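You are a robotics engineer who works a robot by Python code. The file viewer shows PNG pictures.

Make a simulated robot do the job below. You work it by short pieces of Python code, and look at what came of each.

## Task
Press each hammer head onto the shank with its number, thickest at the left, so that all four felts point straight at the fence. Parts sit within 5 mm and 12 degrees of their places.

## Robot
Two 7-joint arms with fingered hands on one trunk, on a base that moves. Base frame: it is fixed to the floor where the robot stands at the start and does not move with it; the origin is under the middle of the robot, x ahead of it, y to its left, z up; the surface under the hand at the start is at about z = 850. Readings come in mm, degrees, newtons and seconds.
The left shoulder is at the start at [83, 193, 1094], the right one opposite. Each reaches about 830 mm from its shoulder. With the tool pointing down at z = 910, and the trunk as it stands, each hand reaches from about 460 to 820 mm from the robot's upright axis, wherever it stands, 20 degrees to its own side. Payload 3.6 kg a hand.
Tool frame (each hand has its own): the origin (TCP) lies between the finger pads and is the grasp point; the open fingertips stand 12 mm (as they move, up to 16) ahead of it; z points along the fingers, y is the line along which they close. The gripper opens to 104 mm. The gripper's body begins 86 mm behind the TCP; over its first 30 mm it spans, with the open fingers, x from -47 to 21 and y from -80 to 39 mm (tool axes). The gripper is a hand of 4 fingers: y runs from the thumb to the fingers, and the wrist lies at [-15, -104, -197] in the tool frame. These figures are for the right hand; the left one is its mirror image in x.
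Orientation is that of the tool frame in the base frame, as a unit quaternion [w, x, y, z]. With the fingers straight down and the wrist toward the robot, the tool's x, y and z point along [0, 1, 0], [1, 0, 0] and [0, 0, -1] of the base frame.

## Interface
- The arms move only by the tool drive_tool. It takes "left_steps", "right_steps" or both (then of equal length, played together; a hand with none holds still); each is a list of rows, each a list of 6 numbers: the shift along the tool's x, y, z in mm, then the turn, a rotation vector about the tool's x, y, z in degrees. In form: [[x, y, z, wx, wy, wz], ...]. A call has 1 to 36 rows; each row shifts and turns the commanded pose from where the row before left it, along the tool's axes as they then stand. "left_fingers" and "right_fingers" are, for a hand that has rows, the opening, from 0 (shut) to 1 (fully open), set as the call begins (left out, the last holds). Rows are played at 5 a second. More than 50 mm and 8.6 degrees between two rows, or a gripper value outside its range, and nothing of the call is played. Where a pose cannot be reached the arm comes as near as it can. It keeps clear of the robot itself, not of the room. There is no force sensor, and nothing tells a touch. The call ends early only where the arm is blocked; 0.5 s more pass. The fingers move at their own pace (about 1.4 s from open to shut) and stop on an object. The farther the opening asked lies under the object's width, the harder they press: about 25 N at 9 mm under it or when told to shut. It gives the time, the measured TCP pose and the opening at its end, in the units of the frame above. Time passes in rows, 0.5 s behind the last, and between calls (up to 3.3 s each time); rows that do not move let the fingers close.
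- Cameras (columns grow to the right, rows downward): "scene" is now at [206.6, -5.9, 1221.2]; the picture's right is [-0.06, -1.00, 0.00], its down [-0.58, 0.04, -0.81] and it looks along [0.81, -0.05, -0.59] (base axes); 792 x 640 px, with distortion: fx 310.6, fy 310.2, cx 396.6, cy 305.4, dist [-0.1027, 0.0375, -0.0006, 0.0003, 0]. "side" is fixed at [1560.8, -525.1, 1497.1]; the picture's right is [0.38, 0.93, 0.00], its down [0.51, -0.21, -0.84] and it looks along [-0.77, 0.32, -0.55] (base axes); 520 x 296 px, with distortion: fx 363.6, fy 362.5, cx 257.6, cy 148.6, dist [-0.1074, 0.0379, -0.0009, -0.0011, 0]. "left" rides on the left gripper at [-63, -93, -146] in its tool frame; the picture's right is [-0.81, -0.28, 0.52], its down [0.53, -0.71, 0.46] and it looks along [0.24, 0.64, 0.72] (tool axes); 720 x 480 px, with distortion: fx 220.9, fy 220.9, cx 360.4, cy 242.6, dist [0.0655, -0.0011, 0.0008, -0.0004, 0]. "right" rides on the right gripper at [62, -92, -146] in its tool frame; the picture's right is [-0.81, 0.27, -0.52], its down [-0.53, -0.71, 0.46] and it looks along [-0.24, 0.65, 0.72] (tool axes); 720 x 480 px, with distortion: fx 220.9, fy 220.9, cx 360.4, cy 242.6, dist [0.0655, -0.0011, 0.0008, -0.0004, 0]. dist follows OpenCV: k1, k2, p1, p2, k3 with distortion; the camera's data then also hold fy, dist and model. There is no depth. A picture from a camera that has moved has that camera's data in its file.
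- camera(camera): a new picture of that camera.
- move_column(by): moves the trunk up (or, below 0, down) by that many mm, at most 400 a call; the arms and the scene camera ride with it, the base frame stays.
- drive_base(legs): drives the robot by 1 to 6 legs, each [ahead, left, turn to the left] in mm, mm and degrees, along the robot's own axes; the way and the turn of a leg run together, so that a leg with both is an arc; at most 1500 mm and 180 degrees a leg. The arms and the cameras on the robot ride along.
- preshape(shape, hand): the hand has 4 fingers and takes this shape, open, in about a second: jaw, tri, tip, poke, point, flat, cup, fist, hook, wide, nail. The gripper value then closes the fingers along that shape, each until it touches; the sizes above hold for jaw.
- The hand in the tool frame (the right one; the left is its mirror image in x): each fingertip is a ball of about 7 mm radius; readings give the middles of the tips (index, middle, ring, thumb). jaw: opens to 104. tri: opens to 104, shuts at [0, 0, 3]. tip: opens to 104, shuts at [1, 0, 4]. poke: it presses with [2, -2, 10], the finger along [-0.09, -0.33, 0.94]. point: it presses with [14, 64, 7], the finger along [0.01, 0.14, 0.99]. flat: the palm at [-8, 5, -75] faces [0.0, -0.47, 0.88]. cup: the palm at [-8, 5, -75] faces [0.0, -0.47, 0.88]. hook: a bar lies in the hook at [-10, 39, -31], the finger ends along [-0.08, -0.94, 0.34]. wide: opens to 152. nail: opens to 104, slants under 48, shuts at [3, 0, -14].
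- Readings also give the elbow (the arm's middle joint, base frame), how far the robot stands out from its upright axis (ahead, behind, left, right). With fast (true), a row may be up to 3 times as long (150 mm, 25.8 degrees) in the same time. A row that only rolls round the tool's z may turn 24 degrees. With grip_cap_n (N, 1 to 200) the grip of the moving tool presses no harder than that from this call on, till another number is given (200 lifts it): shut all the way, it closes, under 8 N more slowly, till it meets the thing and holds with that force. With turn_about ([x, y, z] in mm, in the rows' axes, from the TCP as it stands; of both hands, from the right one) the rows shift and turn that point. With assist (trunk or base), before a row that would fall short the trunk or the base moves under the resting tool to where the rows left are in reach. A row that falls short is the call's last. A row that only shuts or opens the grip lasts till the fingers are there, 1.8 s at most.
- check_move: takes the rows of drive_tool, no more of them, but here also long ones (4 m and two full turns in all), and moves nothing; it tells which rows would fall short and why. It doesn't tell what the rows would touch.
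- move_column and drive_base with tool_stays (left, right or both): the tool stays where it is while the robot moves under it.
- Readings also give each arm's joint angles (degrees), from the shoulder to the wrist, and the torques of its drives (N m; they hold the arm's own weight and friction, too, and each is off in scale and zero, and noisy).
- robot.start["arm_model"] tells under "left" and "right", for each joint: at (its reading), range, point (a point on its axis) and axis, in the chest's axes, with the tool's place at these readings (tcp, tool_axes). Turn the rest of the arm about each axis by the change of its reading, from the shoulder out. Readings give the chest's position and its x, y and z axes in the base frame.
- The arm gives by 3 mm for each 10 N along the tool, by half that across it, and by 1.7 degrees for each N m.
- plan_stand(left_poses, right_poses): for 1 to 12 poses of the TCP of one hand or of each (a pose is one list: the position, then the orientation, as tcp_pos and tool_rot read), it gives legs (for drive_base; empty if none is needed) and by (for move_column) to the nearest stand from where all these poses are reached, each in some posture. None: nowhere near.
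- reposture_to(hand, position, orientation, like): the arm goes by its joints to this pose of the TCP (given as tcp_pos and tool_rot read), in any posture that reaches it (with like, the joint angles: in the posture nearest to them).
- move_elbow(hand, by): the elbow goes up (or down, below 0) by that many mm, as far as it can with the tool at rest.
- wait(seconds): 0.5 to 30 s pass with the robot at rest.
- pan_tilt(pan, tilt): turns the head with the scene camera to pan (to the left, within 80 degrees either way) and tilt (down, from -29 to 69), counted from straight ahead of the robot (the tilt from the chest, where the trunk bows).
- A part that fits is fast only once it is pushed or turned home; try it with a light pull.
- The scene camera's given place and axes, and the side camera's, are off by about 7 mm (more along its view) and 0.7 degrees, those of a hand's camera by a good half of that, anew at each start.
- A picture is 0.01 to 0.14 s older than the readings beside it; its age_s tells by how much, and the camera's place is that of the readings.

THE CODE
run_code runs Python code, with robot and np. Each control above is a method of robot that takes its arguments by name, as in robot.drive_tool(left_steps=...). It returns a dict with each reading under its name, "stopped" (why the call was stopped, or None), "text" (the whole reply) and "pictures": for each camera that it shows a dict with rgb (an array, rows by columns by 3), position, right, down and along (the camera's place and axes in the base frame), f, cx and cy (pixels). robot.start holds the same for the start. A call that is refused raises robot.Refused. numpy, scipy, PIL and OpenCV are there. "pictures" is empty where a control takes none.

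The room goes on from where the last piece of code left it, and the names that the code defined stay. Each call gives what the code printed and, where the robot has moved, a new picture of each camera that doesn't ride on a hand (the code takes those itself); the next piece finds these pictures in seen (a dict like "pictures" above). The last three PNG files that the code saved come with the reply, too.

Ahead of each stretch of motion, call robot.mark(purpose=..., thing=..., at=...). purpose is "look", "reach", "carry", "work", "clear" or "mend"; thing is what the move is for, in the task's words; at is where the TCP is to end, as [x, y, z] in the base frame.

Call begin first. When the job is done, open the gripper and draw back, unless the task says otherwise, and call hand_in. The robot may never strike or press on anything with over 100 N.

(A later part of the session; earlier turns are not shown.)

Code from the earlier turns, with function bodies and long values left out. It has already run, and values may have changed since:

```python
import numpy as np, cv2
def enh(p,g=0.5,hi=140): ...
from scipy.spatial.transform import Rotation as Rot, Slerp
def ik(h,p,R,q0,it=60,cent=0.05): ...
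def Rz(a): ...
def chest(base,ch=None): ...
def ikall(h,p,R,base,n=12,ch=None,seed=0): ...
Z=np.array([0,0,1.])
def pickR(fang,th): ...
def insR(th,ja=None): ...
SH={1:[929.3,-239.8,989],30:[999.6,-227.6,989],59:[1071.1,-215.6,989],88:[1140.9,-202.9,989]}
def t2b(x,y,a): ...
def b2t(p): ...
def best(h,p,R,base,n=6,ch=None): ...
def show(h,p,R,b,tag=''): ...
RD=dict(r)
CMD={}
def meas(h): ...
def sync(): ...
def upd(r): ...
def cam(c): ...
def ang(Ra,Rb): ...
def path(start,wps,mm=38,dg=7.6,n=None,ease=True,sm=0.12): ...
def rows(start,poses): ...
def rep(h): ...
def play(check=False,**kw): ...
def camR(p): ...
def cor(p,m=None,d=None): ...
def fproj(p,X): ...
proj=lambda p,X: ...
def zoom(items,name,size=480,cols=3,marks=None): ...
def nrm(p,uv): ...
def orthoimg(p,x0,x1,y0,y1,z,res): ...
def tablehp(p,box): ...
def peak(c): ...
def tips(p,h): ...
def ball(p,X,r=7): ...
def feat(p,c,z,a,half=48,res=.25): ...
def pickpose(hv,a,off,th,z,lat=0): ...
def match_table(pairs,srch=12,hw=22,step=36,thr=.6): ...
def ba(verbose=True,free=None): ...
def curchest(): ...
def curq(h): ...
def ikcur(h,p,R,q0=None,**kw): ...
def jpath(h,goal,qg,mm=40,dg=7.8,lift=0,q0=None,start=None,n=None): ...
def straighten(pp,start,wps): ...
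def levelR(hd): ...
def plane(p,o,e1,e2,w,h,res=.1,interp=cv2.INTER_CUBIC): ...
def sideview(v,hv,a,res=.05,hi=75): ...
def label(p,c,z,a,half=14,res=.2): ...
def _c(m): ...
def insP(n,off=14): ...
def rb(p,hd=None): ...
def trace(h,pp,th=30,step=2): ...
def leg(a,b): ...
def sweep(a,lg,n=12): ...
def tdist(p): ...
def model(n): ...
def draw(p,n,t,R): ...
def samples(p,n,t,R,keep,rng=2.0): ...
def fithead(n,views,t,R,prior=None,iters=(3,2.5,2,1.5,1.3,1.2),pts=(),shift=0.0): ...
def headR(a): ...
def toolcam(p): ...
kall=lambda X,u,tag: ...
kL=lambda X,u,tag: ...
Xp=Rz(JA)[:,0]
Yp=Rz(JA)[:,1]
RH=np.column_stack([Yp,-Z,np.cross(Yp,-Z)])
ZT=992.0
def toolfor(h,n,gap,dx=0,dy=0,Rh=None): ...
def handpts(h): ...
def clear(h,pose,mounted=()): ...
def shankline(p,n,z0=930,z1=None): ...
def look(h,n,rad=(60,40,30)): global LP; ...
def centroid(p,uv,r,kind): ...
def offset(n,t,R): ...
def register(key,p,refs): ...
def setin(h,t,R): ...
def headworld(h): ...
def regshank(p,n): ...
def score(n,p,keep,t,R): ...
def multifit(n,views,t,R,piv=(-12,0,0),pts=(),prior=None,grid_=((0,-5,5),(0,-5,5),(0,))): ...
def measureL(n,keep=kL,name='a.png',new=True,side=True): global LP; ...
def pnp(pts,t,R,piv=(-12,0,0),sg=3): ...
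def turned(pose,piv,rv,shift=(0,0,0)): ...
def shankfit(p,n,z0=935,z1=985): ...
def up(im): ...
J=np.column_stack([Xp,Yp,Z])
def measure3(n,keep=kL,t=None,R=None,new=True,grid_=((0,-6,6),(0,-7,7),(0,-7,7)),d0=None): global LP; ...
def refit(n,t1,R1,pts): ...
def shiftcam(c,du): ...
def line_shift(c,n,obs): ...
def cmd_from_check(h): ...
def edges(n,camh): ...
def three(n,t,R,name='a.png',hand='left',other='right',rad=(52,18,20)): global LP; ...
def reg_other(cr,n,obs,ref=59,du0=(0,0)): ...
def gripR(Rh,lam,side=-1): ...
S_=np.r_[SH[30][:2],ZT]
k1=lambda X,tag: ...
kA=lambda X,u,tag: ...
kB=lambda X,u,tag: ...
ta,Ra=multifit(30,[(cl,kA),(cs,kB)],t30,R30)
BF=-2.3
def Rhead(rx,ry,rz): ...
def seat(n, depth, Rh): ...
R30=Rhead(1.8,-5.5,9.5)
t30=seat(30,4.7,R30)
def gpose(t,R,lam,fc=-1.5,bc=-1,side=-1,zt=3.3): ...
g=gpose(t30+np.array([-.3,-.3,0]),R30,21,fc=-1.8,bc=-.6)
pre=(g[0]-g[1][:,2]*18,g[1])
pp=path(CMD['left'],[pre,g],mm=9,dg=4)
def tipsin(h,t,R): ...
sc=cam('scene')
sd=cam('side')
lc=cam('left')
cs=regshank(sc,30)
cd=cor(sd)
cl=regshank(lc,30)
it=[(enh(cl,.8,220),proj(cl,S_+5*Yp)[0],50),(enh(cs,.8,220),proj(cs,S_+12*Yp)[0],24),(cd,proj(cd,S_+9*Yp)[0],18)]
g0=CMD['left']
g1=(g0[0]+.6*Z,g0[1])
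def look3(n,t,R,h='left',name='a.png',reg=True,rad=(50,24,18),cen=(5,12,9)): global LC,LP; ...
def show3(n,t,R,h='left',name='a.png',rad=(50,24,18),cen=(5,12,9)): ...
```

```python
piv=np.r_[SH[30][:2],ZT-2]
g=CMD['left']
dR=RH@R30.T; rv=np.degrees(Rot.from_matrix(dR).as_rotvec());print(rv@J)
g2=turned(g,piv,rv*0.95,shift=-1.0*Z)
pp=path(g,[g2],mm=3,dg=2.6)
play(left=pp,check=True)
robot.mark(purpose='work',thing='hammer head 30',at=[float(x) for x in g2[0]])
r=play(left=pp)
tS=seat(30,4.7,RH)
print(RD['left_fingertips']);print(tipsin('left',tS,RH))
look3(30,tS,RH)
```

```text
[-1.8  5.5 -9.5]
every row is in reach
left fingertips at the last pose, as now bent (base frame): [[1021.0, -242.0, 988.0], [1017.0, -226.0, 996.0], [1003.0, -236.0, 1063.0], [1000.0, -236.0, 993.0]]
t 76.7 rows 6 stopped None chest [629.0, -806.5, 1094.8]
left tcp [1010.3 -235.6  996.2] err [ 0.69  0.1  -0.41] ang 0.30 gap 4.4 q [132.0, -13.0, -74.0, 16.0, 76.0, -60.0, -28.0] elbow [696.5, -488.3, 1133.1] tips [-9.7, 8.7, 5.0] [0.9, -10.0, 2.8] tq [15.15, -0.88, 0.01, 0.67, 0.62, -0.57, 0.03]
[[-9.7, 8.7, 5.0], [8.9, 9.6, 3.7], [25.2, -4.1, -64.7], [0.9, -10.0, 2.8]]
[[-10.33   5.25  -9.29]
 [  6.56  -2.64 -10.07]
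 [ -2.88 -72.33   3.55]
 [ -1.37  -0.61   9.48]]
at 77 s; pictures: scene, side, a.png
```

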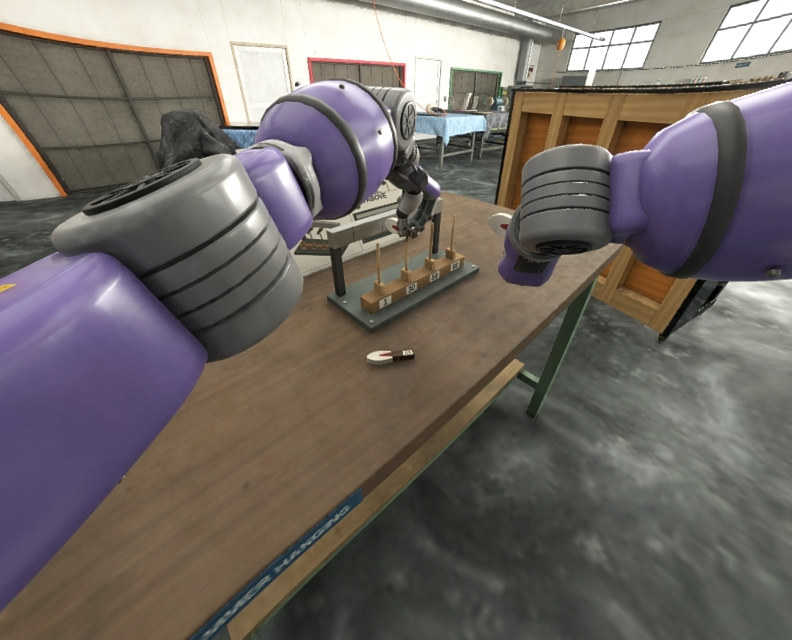

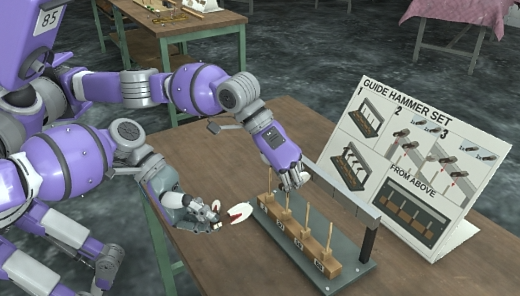

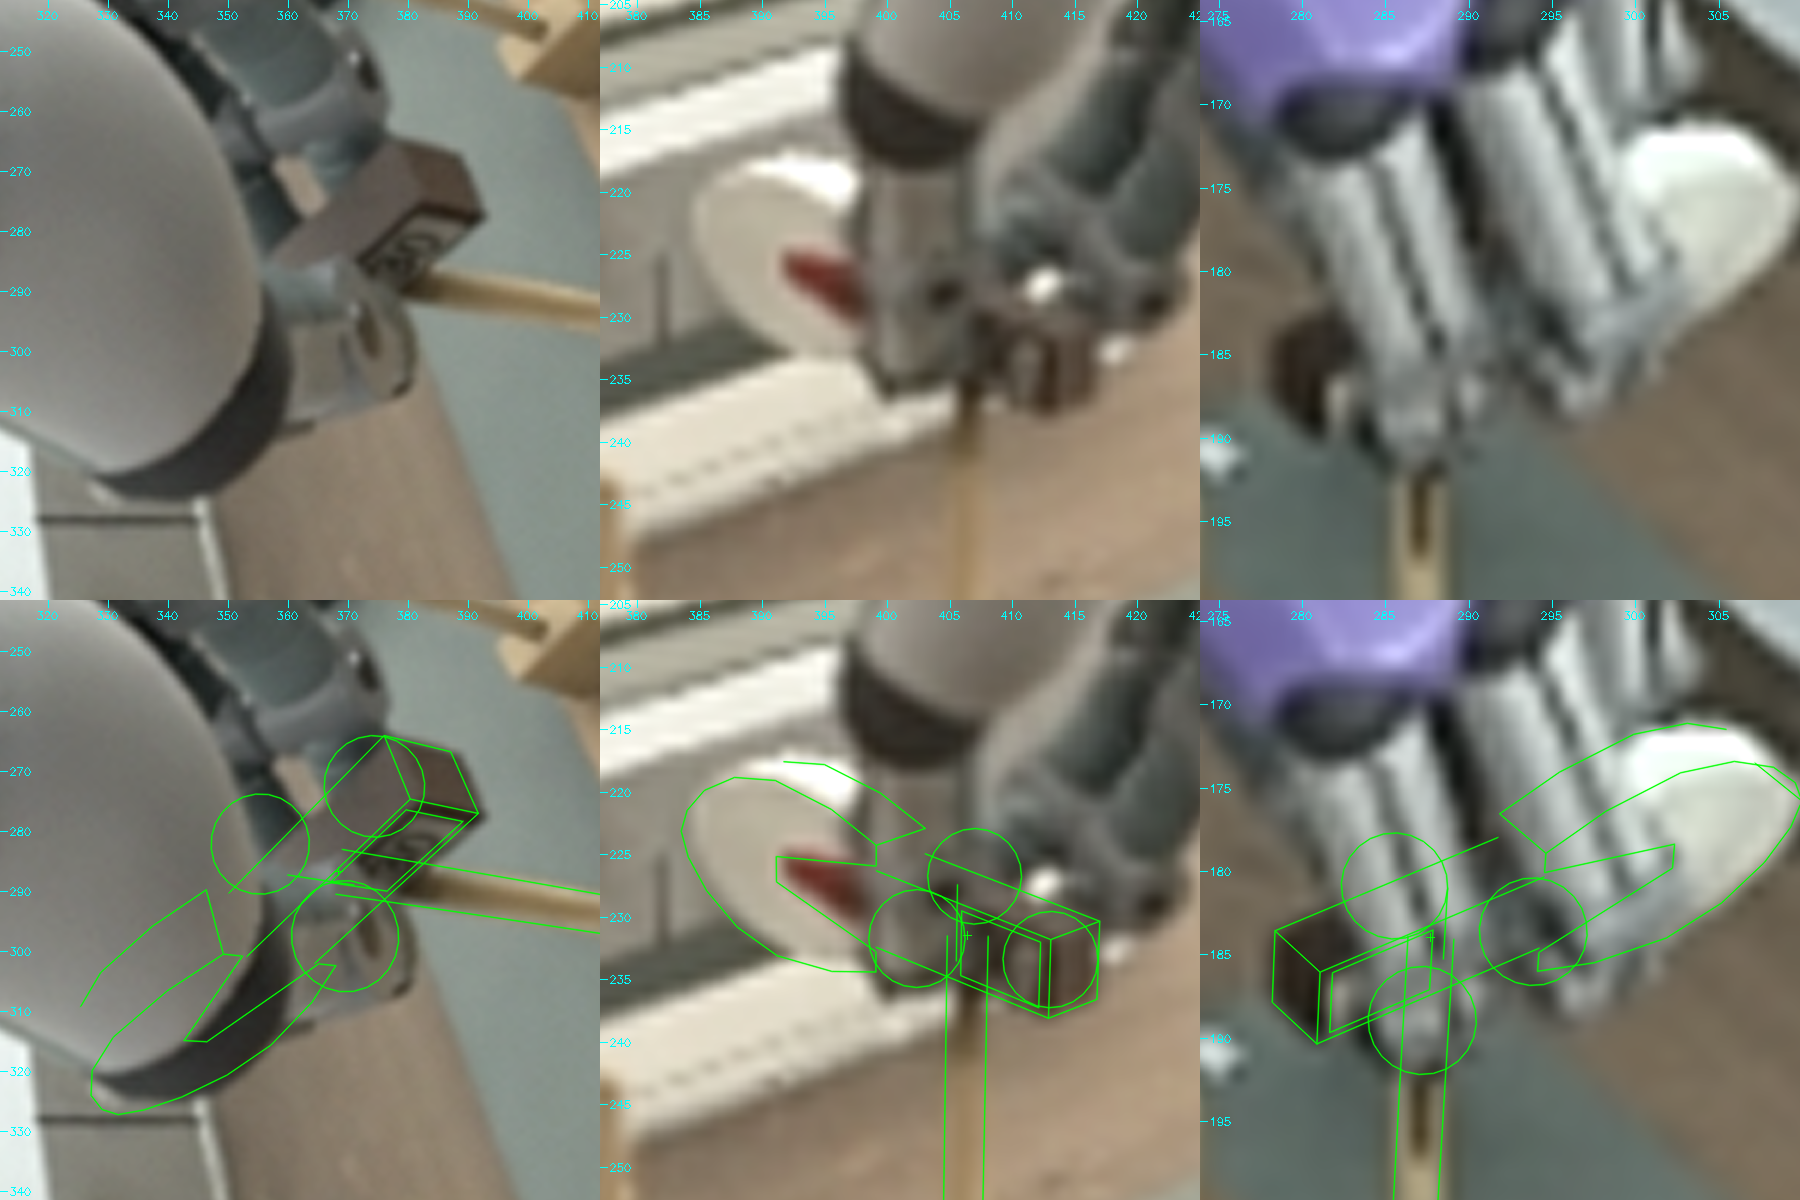

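```python
LC0=LC;LP0=LP
g=CMD['left'];G30=g
g3=(g[0]-8*Z,g[1])
robot.mark(purpose='work',thing='hammer head 30',at=[float(x) for x in g3[0]])
r=play(left=path(g,[g3],n=4,ease=False))
print(RD['left_fingertips']);print(tipsin('left',tS,RH))
look3(30,tS,RH)
```

```text
t 77.9 rows 4 stopped None chest [627.0, -807.1, 1098.5]
left tcp [1009.1 -235.3  991. ] err [-0.51  0.4   2.39] ang 0.47 gap 4.6 q [131.0, -15.0, -74.0, 12.0, 76.0, -58.0, -31.0] elbow [698.6, -494.0, 1133.7] tips [-8.7, 4.3, 2.2] [0.0, -9.2, 3.0] tq [14.31, -2.28, 0.32, 0.93, 0.95, 1.03, 0.18]
[[-8.7, 4.3, 2.2], [13.2, 7.5, 1.6], [25.2, -4.1, -64.7], [0.0, -9.2, 3.0]]
[[ -9.94   7.49  -3.73]
 [ 10.28  -0.97  -6.9 ]
 [ -2.43 -67.13   4.71]
 [ -1.55   5.1    9.79]]
at 78 s; pictures: scene, side, a.png
```

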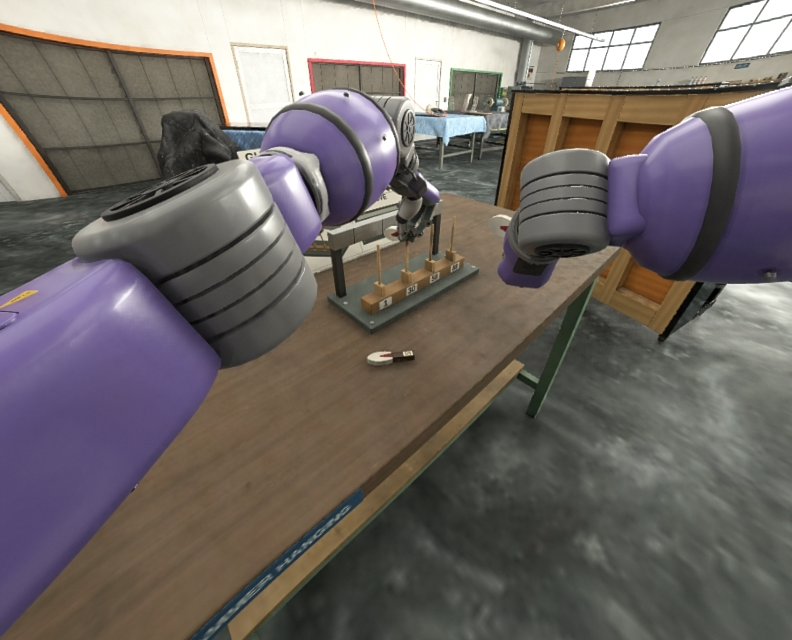

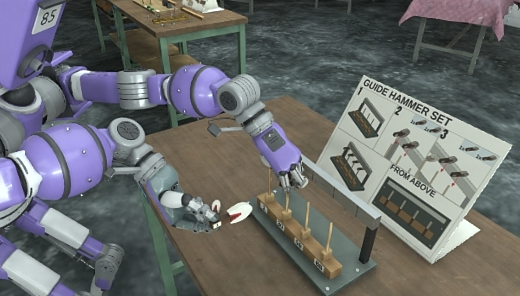

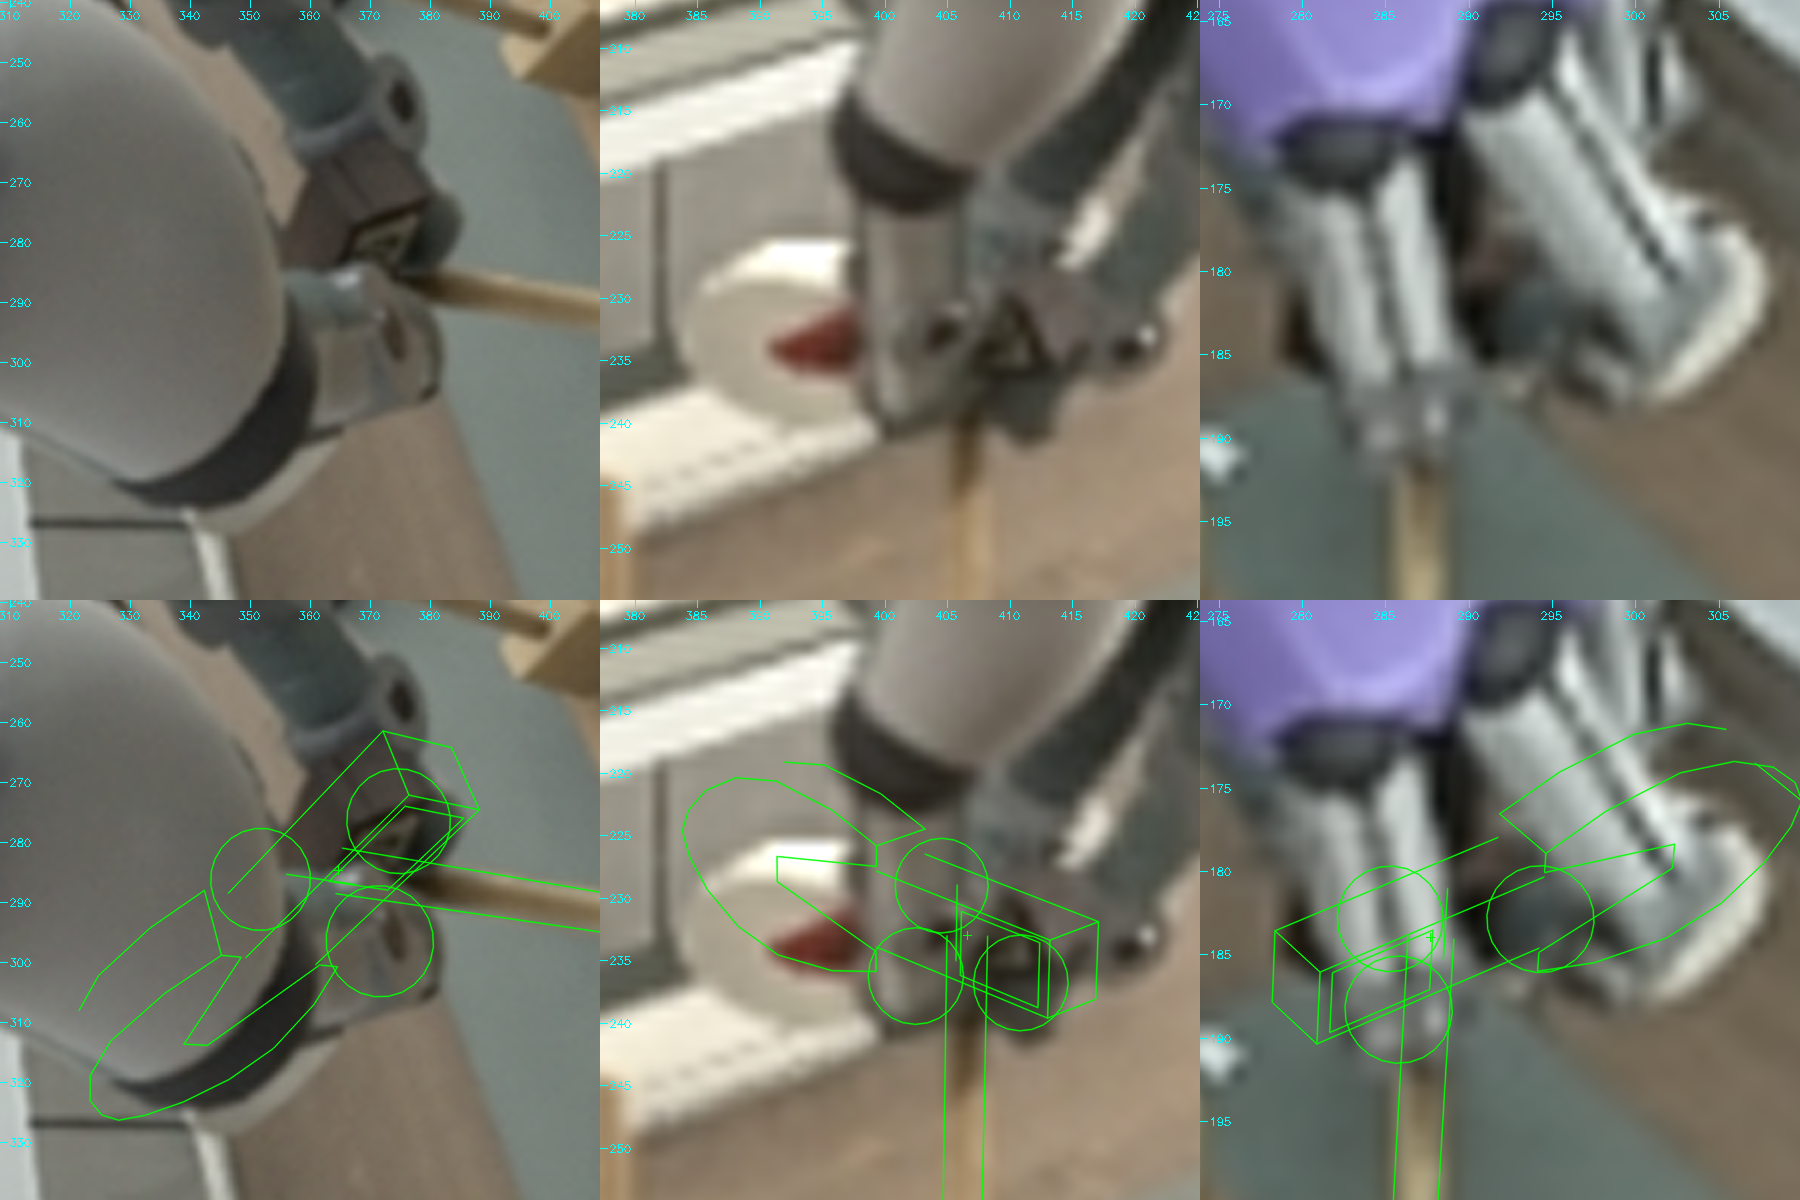

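```python
rc=cam('right');cr=cor(rc)
S_=np.r_[SH[30][:2],ZT]
it=[(enh(LC[0],.7,200),proj(LC[0],S_+0*Yp)[0],36),(enh(LC[1],.7,220),proj(LC[1],S_+12*Yp)[0],22),(enh(LC[2],.8,230),proj(LC[2],S_+9*Yp)[0],20),(enh(cr,.6,200),proj(cr,S_)[0],25)]
zoom(it,'a.png',800,2)
print(RD['left_joint torques'],LP0[0]['rd']['left_joint torques'])
```

```text
[14.31, -2.28, 0.32, 0.93, 0.95, 1.03, 0.18] [15.15, -0.88, 0.01, 0.67, 0.62, -0.57, 0.03]
at 78 s; pictures: a.png
```

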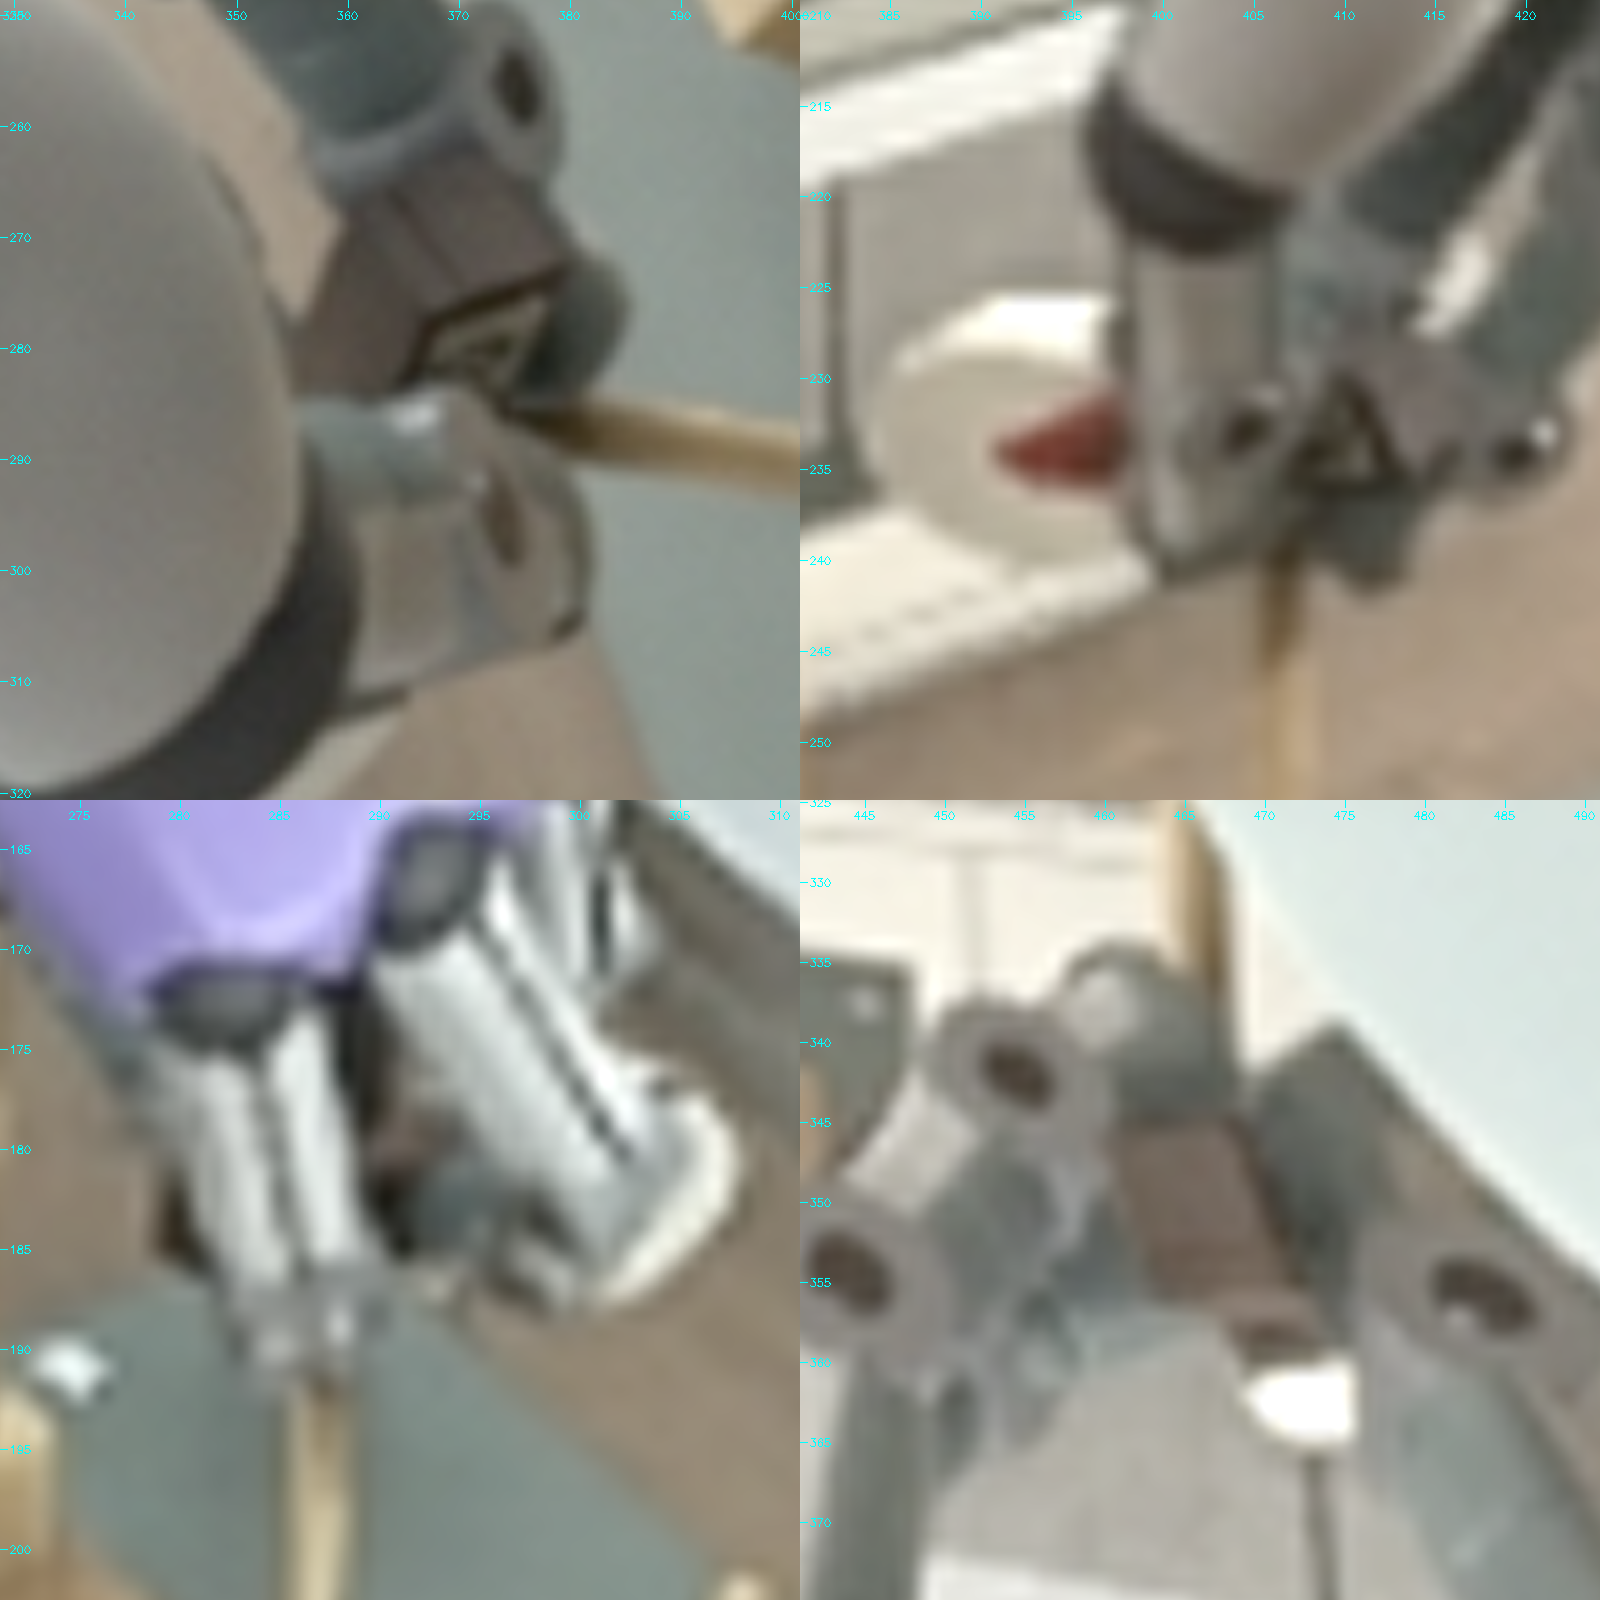

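```python
cr=regshank(rc,30);print(rc.get('d'))
cl,cs,cd=LC
pts=[(cl,(-24,-6,-5),(360.6,268.0),.7),(cl,(-24,-6,5),(366.5,277.9),.5),(cl,(-24,6,5),(379.5,272.2),.5),
(cr,(-24,6,-5),(460.0,345.2),1),(cr,(-24,6,5),(467.8,344.8),.7),(cr,(-24,-6,-5),(463.4,356.4),.7),(cr,(-24,-6,5),(470.9,355.5),.7),
(cs,(-24,-6,5),(410.0,229.2),.6),(cs,(-24,6,5),(413.6,235.6),.6),(cs,(34,0,5),(390.8,234.2),.5),(cs,(56,0,5),(383.5,234),1.0)]
ta,Ra=pnp(pts,tS,Rhead(-15,-20,0),piv=(-2,0,0),sg=8)
offset(30,ta,Ra);print('shank top in head frame',Ra.T@(S_-ta),'shank dir',Ra.T@-Z)
print(tipsin('left',ta,Ra))
it=[(enh(LC[0],.7,200),proj(LC[0],S_+0*Yp)[0],36),(enh(LC[1],.7,220),proj(LC[1],S_+12*Yp)[0],22),(enh(LC[2],.8,230),proj(LC[2],S_+9*Yp)[0],20),(enh(cr,.6,200),proj(cr,S_)[0],25)]
zoom([(a,b,c,draw(a,30,ta,Ra)+shankline(a,30,905)) for a,b,c in it],'a.png',700,2)
```

```text
[-1.22  0.06  0.    0.    0.    0.  ]
pnp rms 0.69
mouth dX 1.26 dY 3.56 gap -4.99 | rot about X -18.8 Y -16.2 Z 3.7
shank top in head frame [-4.98  2.21  0.28] shank dir [0.33 0.91 0.26]
[[-10.23  11.25  -0.84]
 [  6.05  -1.78  -8.28]
 [-27.42 -61.19 -13.21]
 [ -2.87   2.66  10.58]]
at 78 s; pictures: a.png
```

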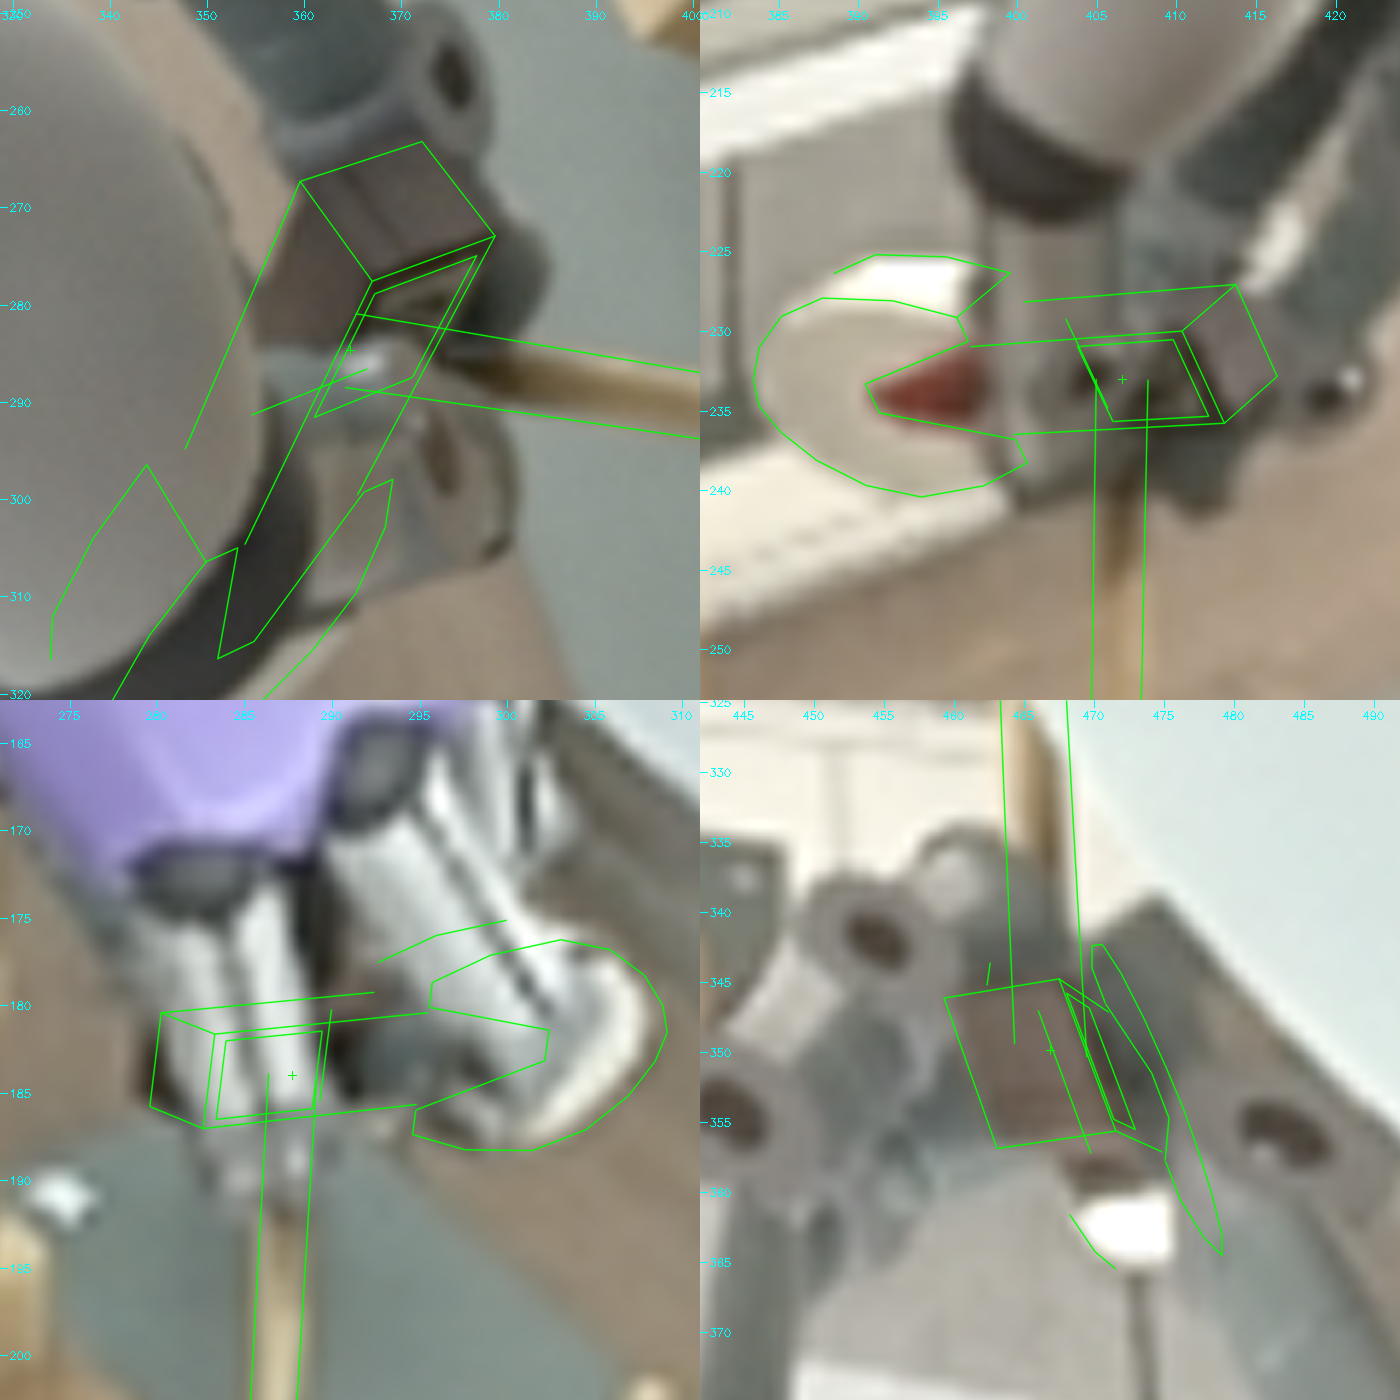

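```python
g=CMD['left'];g4=(g[0]+2.8*Z,g[1])
robot.mark(purpose='mend',thing='hammer head 30',at=[float(x) for x in g4[0]])
r=play(left=path(g,[g4],n=2,ease=False),grip_cap_n=2)
print(RD['left_fingertips']);print(tipsin('left',ta,Ra))
def look4(n,t,R,h='left',name='a.png',rad=(36,22,20,25),size=450):
    global LP,LC
    o='right' if h=='left' else 'left'
    LP=[cam(h),cam('scene'),cam('side'),cam(o)]
    LC=[regshank(LP[0],n),regshank(LP[1],n),cor(LP[2]),cor(LP[3])]
    show4(n,t,R,name,rad,size)
def show4(n,t,R,name='a.png',rad=(36,22,20,25),size=450):
    S_=np.r_[SH[n][:2],ZT]
    it=[(enh(LC[0],.7,200),proj(LC[0],S_+0*Yp)[0],rad[0]),(enh(LC[1],.7,220),proj(LC[1],S_+12*Yp)[0],rad[1]),(enh(LC[2],.8,230),proj(LC[2],S_+9*Yp)[0],rad[2]),(enh(LC[3],.6,200),proj(LC[3],S_)[0],rad[3])]
    zoom(it+[(a,b,c,draw(a,n,t,R)+shankline(a,n,905)) for a,b,c in it],name,size,4)
look4(30,ta,Ra)
```

```text
t 78.8 rows 2 stopped None chest [626.7, -806.8, 1098.5]
left tcp [1008.9 -235.1  990.8] err [-0.71  0.6  -0.61] ang 0.51 gap 6.9 q [131.0, -13.0, -74.0, 15.0, 76.0, -59.0, -29.0] elbow [694.1, -491.2, 1133.9] tips [-7.8, 7.9, 3.2] [0.9, -9.7, 3.4] tq [15.5, -1.61, 0.06, 0.61, 0.47, 0.78, 0.05]
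[[-7.8, 7.9, 3.2], [8.9, 10.2, 3.4], [25.2, -4.1, -64.7], [0.9, -9.7, 3.4]]
[[ -8.64  12.53  -4.08]
 [  4.23   3.05  -9.44]
 [-27.09 -61.08 -13.29]
 [ -1.68   2.29  11.16]]
at 79 s; pictures: scene, side, a.png
```

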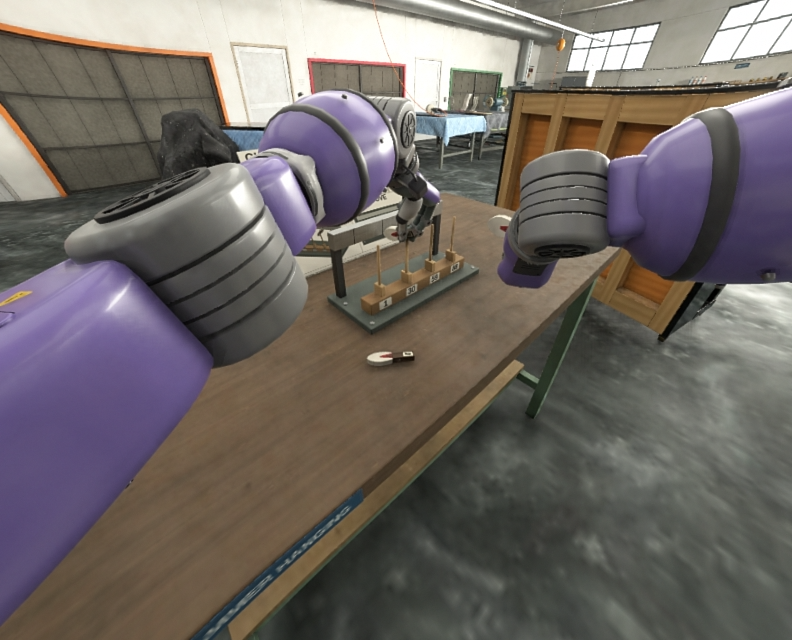

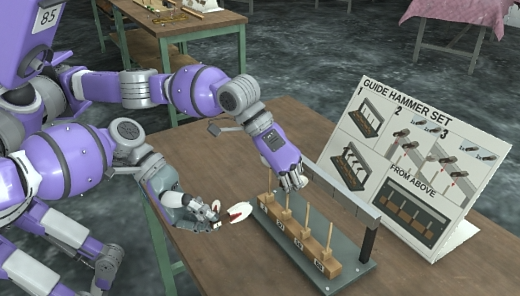

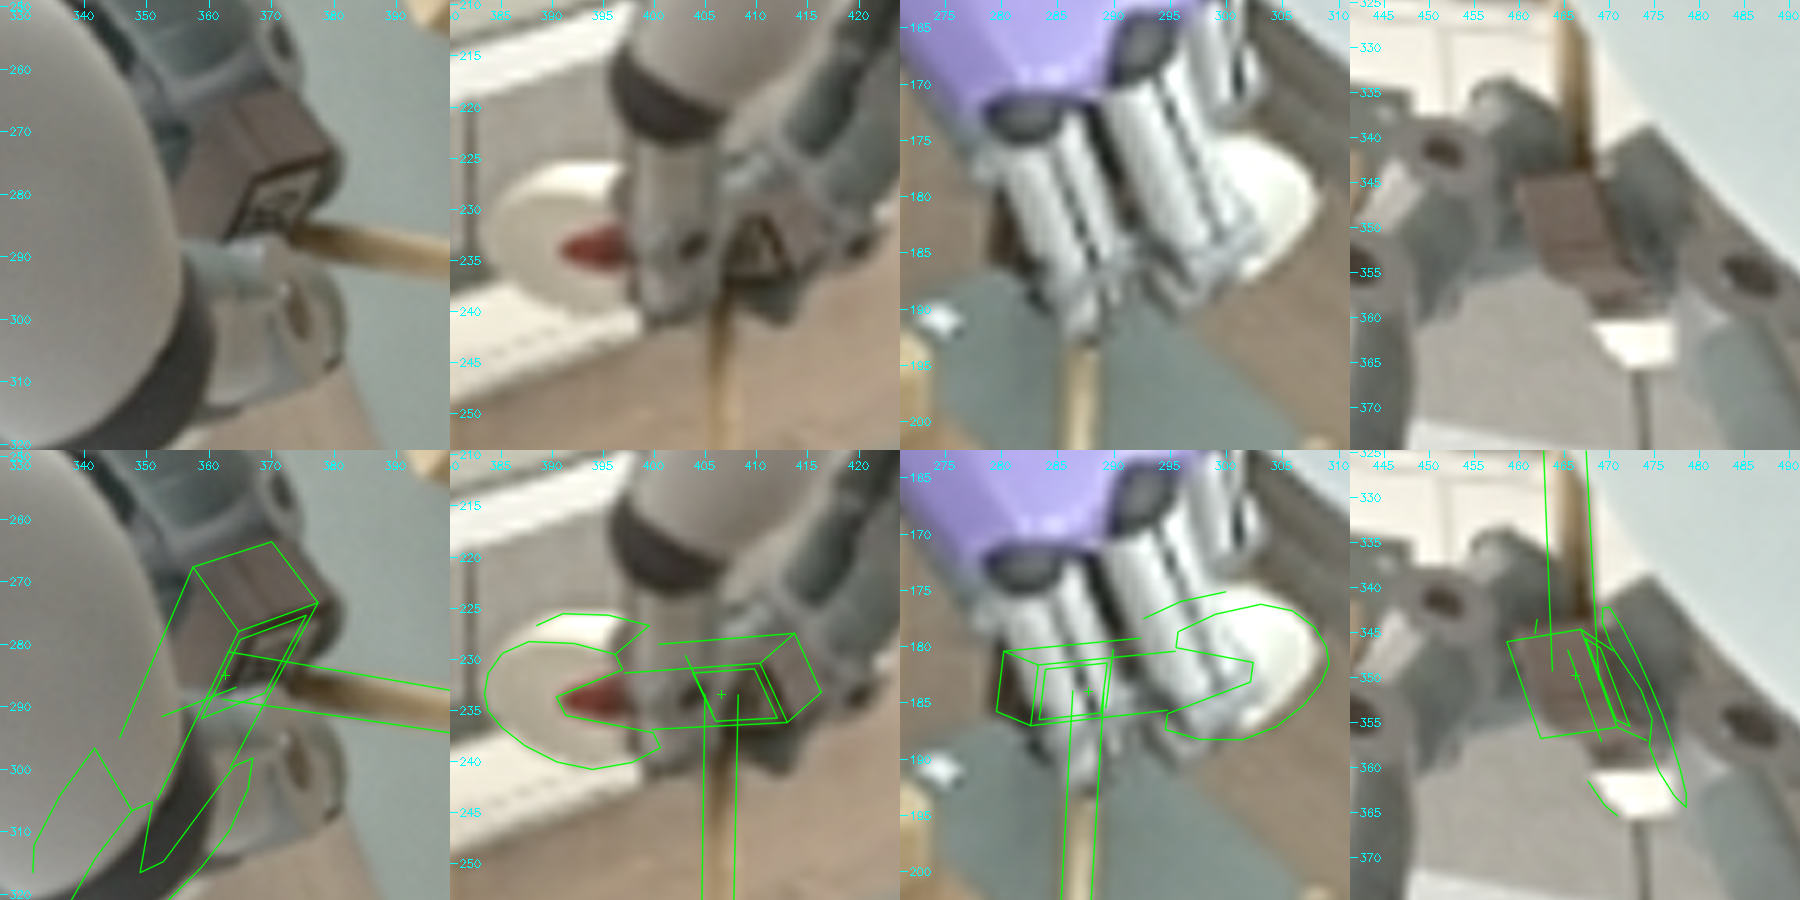

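```python
zoom([(enh(LC[0],.7,200),proj(LC[0],S_)[0],36),(enh(LC[1],.7,220),proj(LC[1],S_+12*Yp)[0],22),(enh(LC[2],.8,230),proj(LC[2],S_+9*Yp)[0],20),(enh(LC[3],.6,200),proj(LC[3],S_)[0],25)],'a.png',800,2)
g=CMD['left'];piv=S_-1.5*Z
for px,ry in ((17,18),(17,12),(12,12),(17,8),(20,18),(24,18)):
    g2=turned(g,piv,px*Xp+ry*Yp)
    print(px,ry,ikcur('left',*g2)[:2],robot.check_move(left_steps=rows(g,path(g,[g2],mm=3,dg=3)))['text'][:330])
```

```text
17 18 (array([129.54, -14.49, -79.87,  23.05,  55.34, -70.36, -23.17]), np.float64(52.68410964958454)) every row is in reach
left fingertips at the last pose, as now bent (base frame): [[1016.0, -239.0, 981.0], [1018.0, -224.0, 990.0], [1031.0, -252.0, 1055.0], [1000.0, -235.0, 992.0]]
17 12 (array([129.25, -19.02, -72.54,  17.11,  51.3 , -64.35, -25.57]), np.float64(9.267039944771241)) left hand would fall short: row 5 (row 5: the arm is stretched; short by 2.0 mm and 3.0 degrees; no clear posture reaches the last pose from here; it does with the base 100.0 mm ahead and 0.0 to the left; it does with the tool turned by [21.0, -12.0, -17.0] degrees about the base axes; with assist the robot looks for a place fro
12 12 (array([129.23, -14.18, -75.59,  23.05,  57.76, -67.04, -23.03]), np.float64(25.055071560220792)) every row is in reach
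left fingertips at the last pose, as now bent (base frame): [[1017.0, -239.0, 982.0], [1018.0, -224.0, 991.0], [1023.0, -248.0, 1058.0], [1000.0, -235.0, 990.0]]
17 8 (array([127.87, -14.57, -72.76,  25.4 ,  50.53, -63.41, -21.12]), np.float64(1.1221751450091242e-12)) every row is in reach
left fingertips at the last pose, as now bent (base frame): [[1018.0, -238.0, 982.0], [1018.0, -225.0, 992.0], [1020.0, -254.0, 1057.0], [1000.0, -235.0, 990.0]]
20 18 (array([129.07, -15.46, -79.25,  23.05,  51.74, -69.79, -23.  ]), np.float64(46.55523384626734)) left hand would fall short: row 4 (row 4: the arm is stretched; short by 1.0 mm and 3.0 degrees; no clear posture reaches the last pose from here; it does with the base 100.0 mm ahead and 0.0 to the left; it does with the tool turned by [19.0, -12.0, -20.0] degrees about the base axes; with assist the robot looks for a place fro
24 18 (array([128.15, -17.96, -77.26,  23.05,  45.77, -69.26, -22.93]), np.float64(24.484357252160805)) left hand would fall short: row 2, 4, 8, 10 (row 2: the arm is stretched; short by 1.0 mm and 3.0 degrees; no clear posture reaches the last pose from here; it does with the base 100.0 mm ahead and 0.0 to the left; it does with the tool turned by [19.0, -10.0, -21.0] degrees about the base axes; with assist the robot looks for a
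at 79 s; pictures: scene, side, a.png
```

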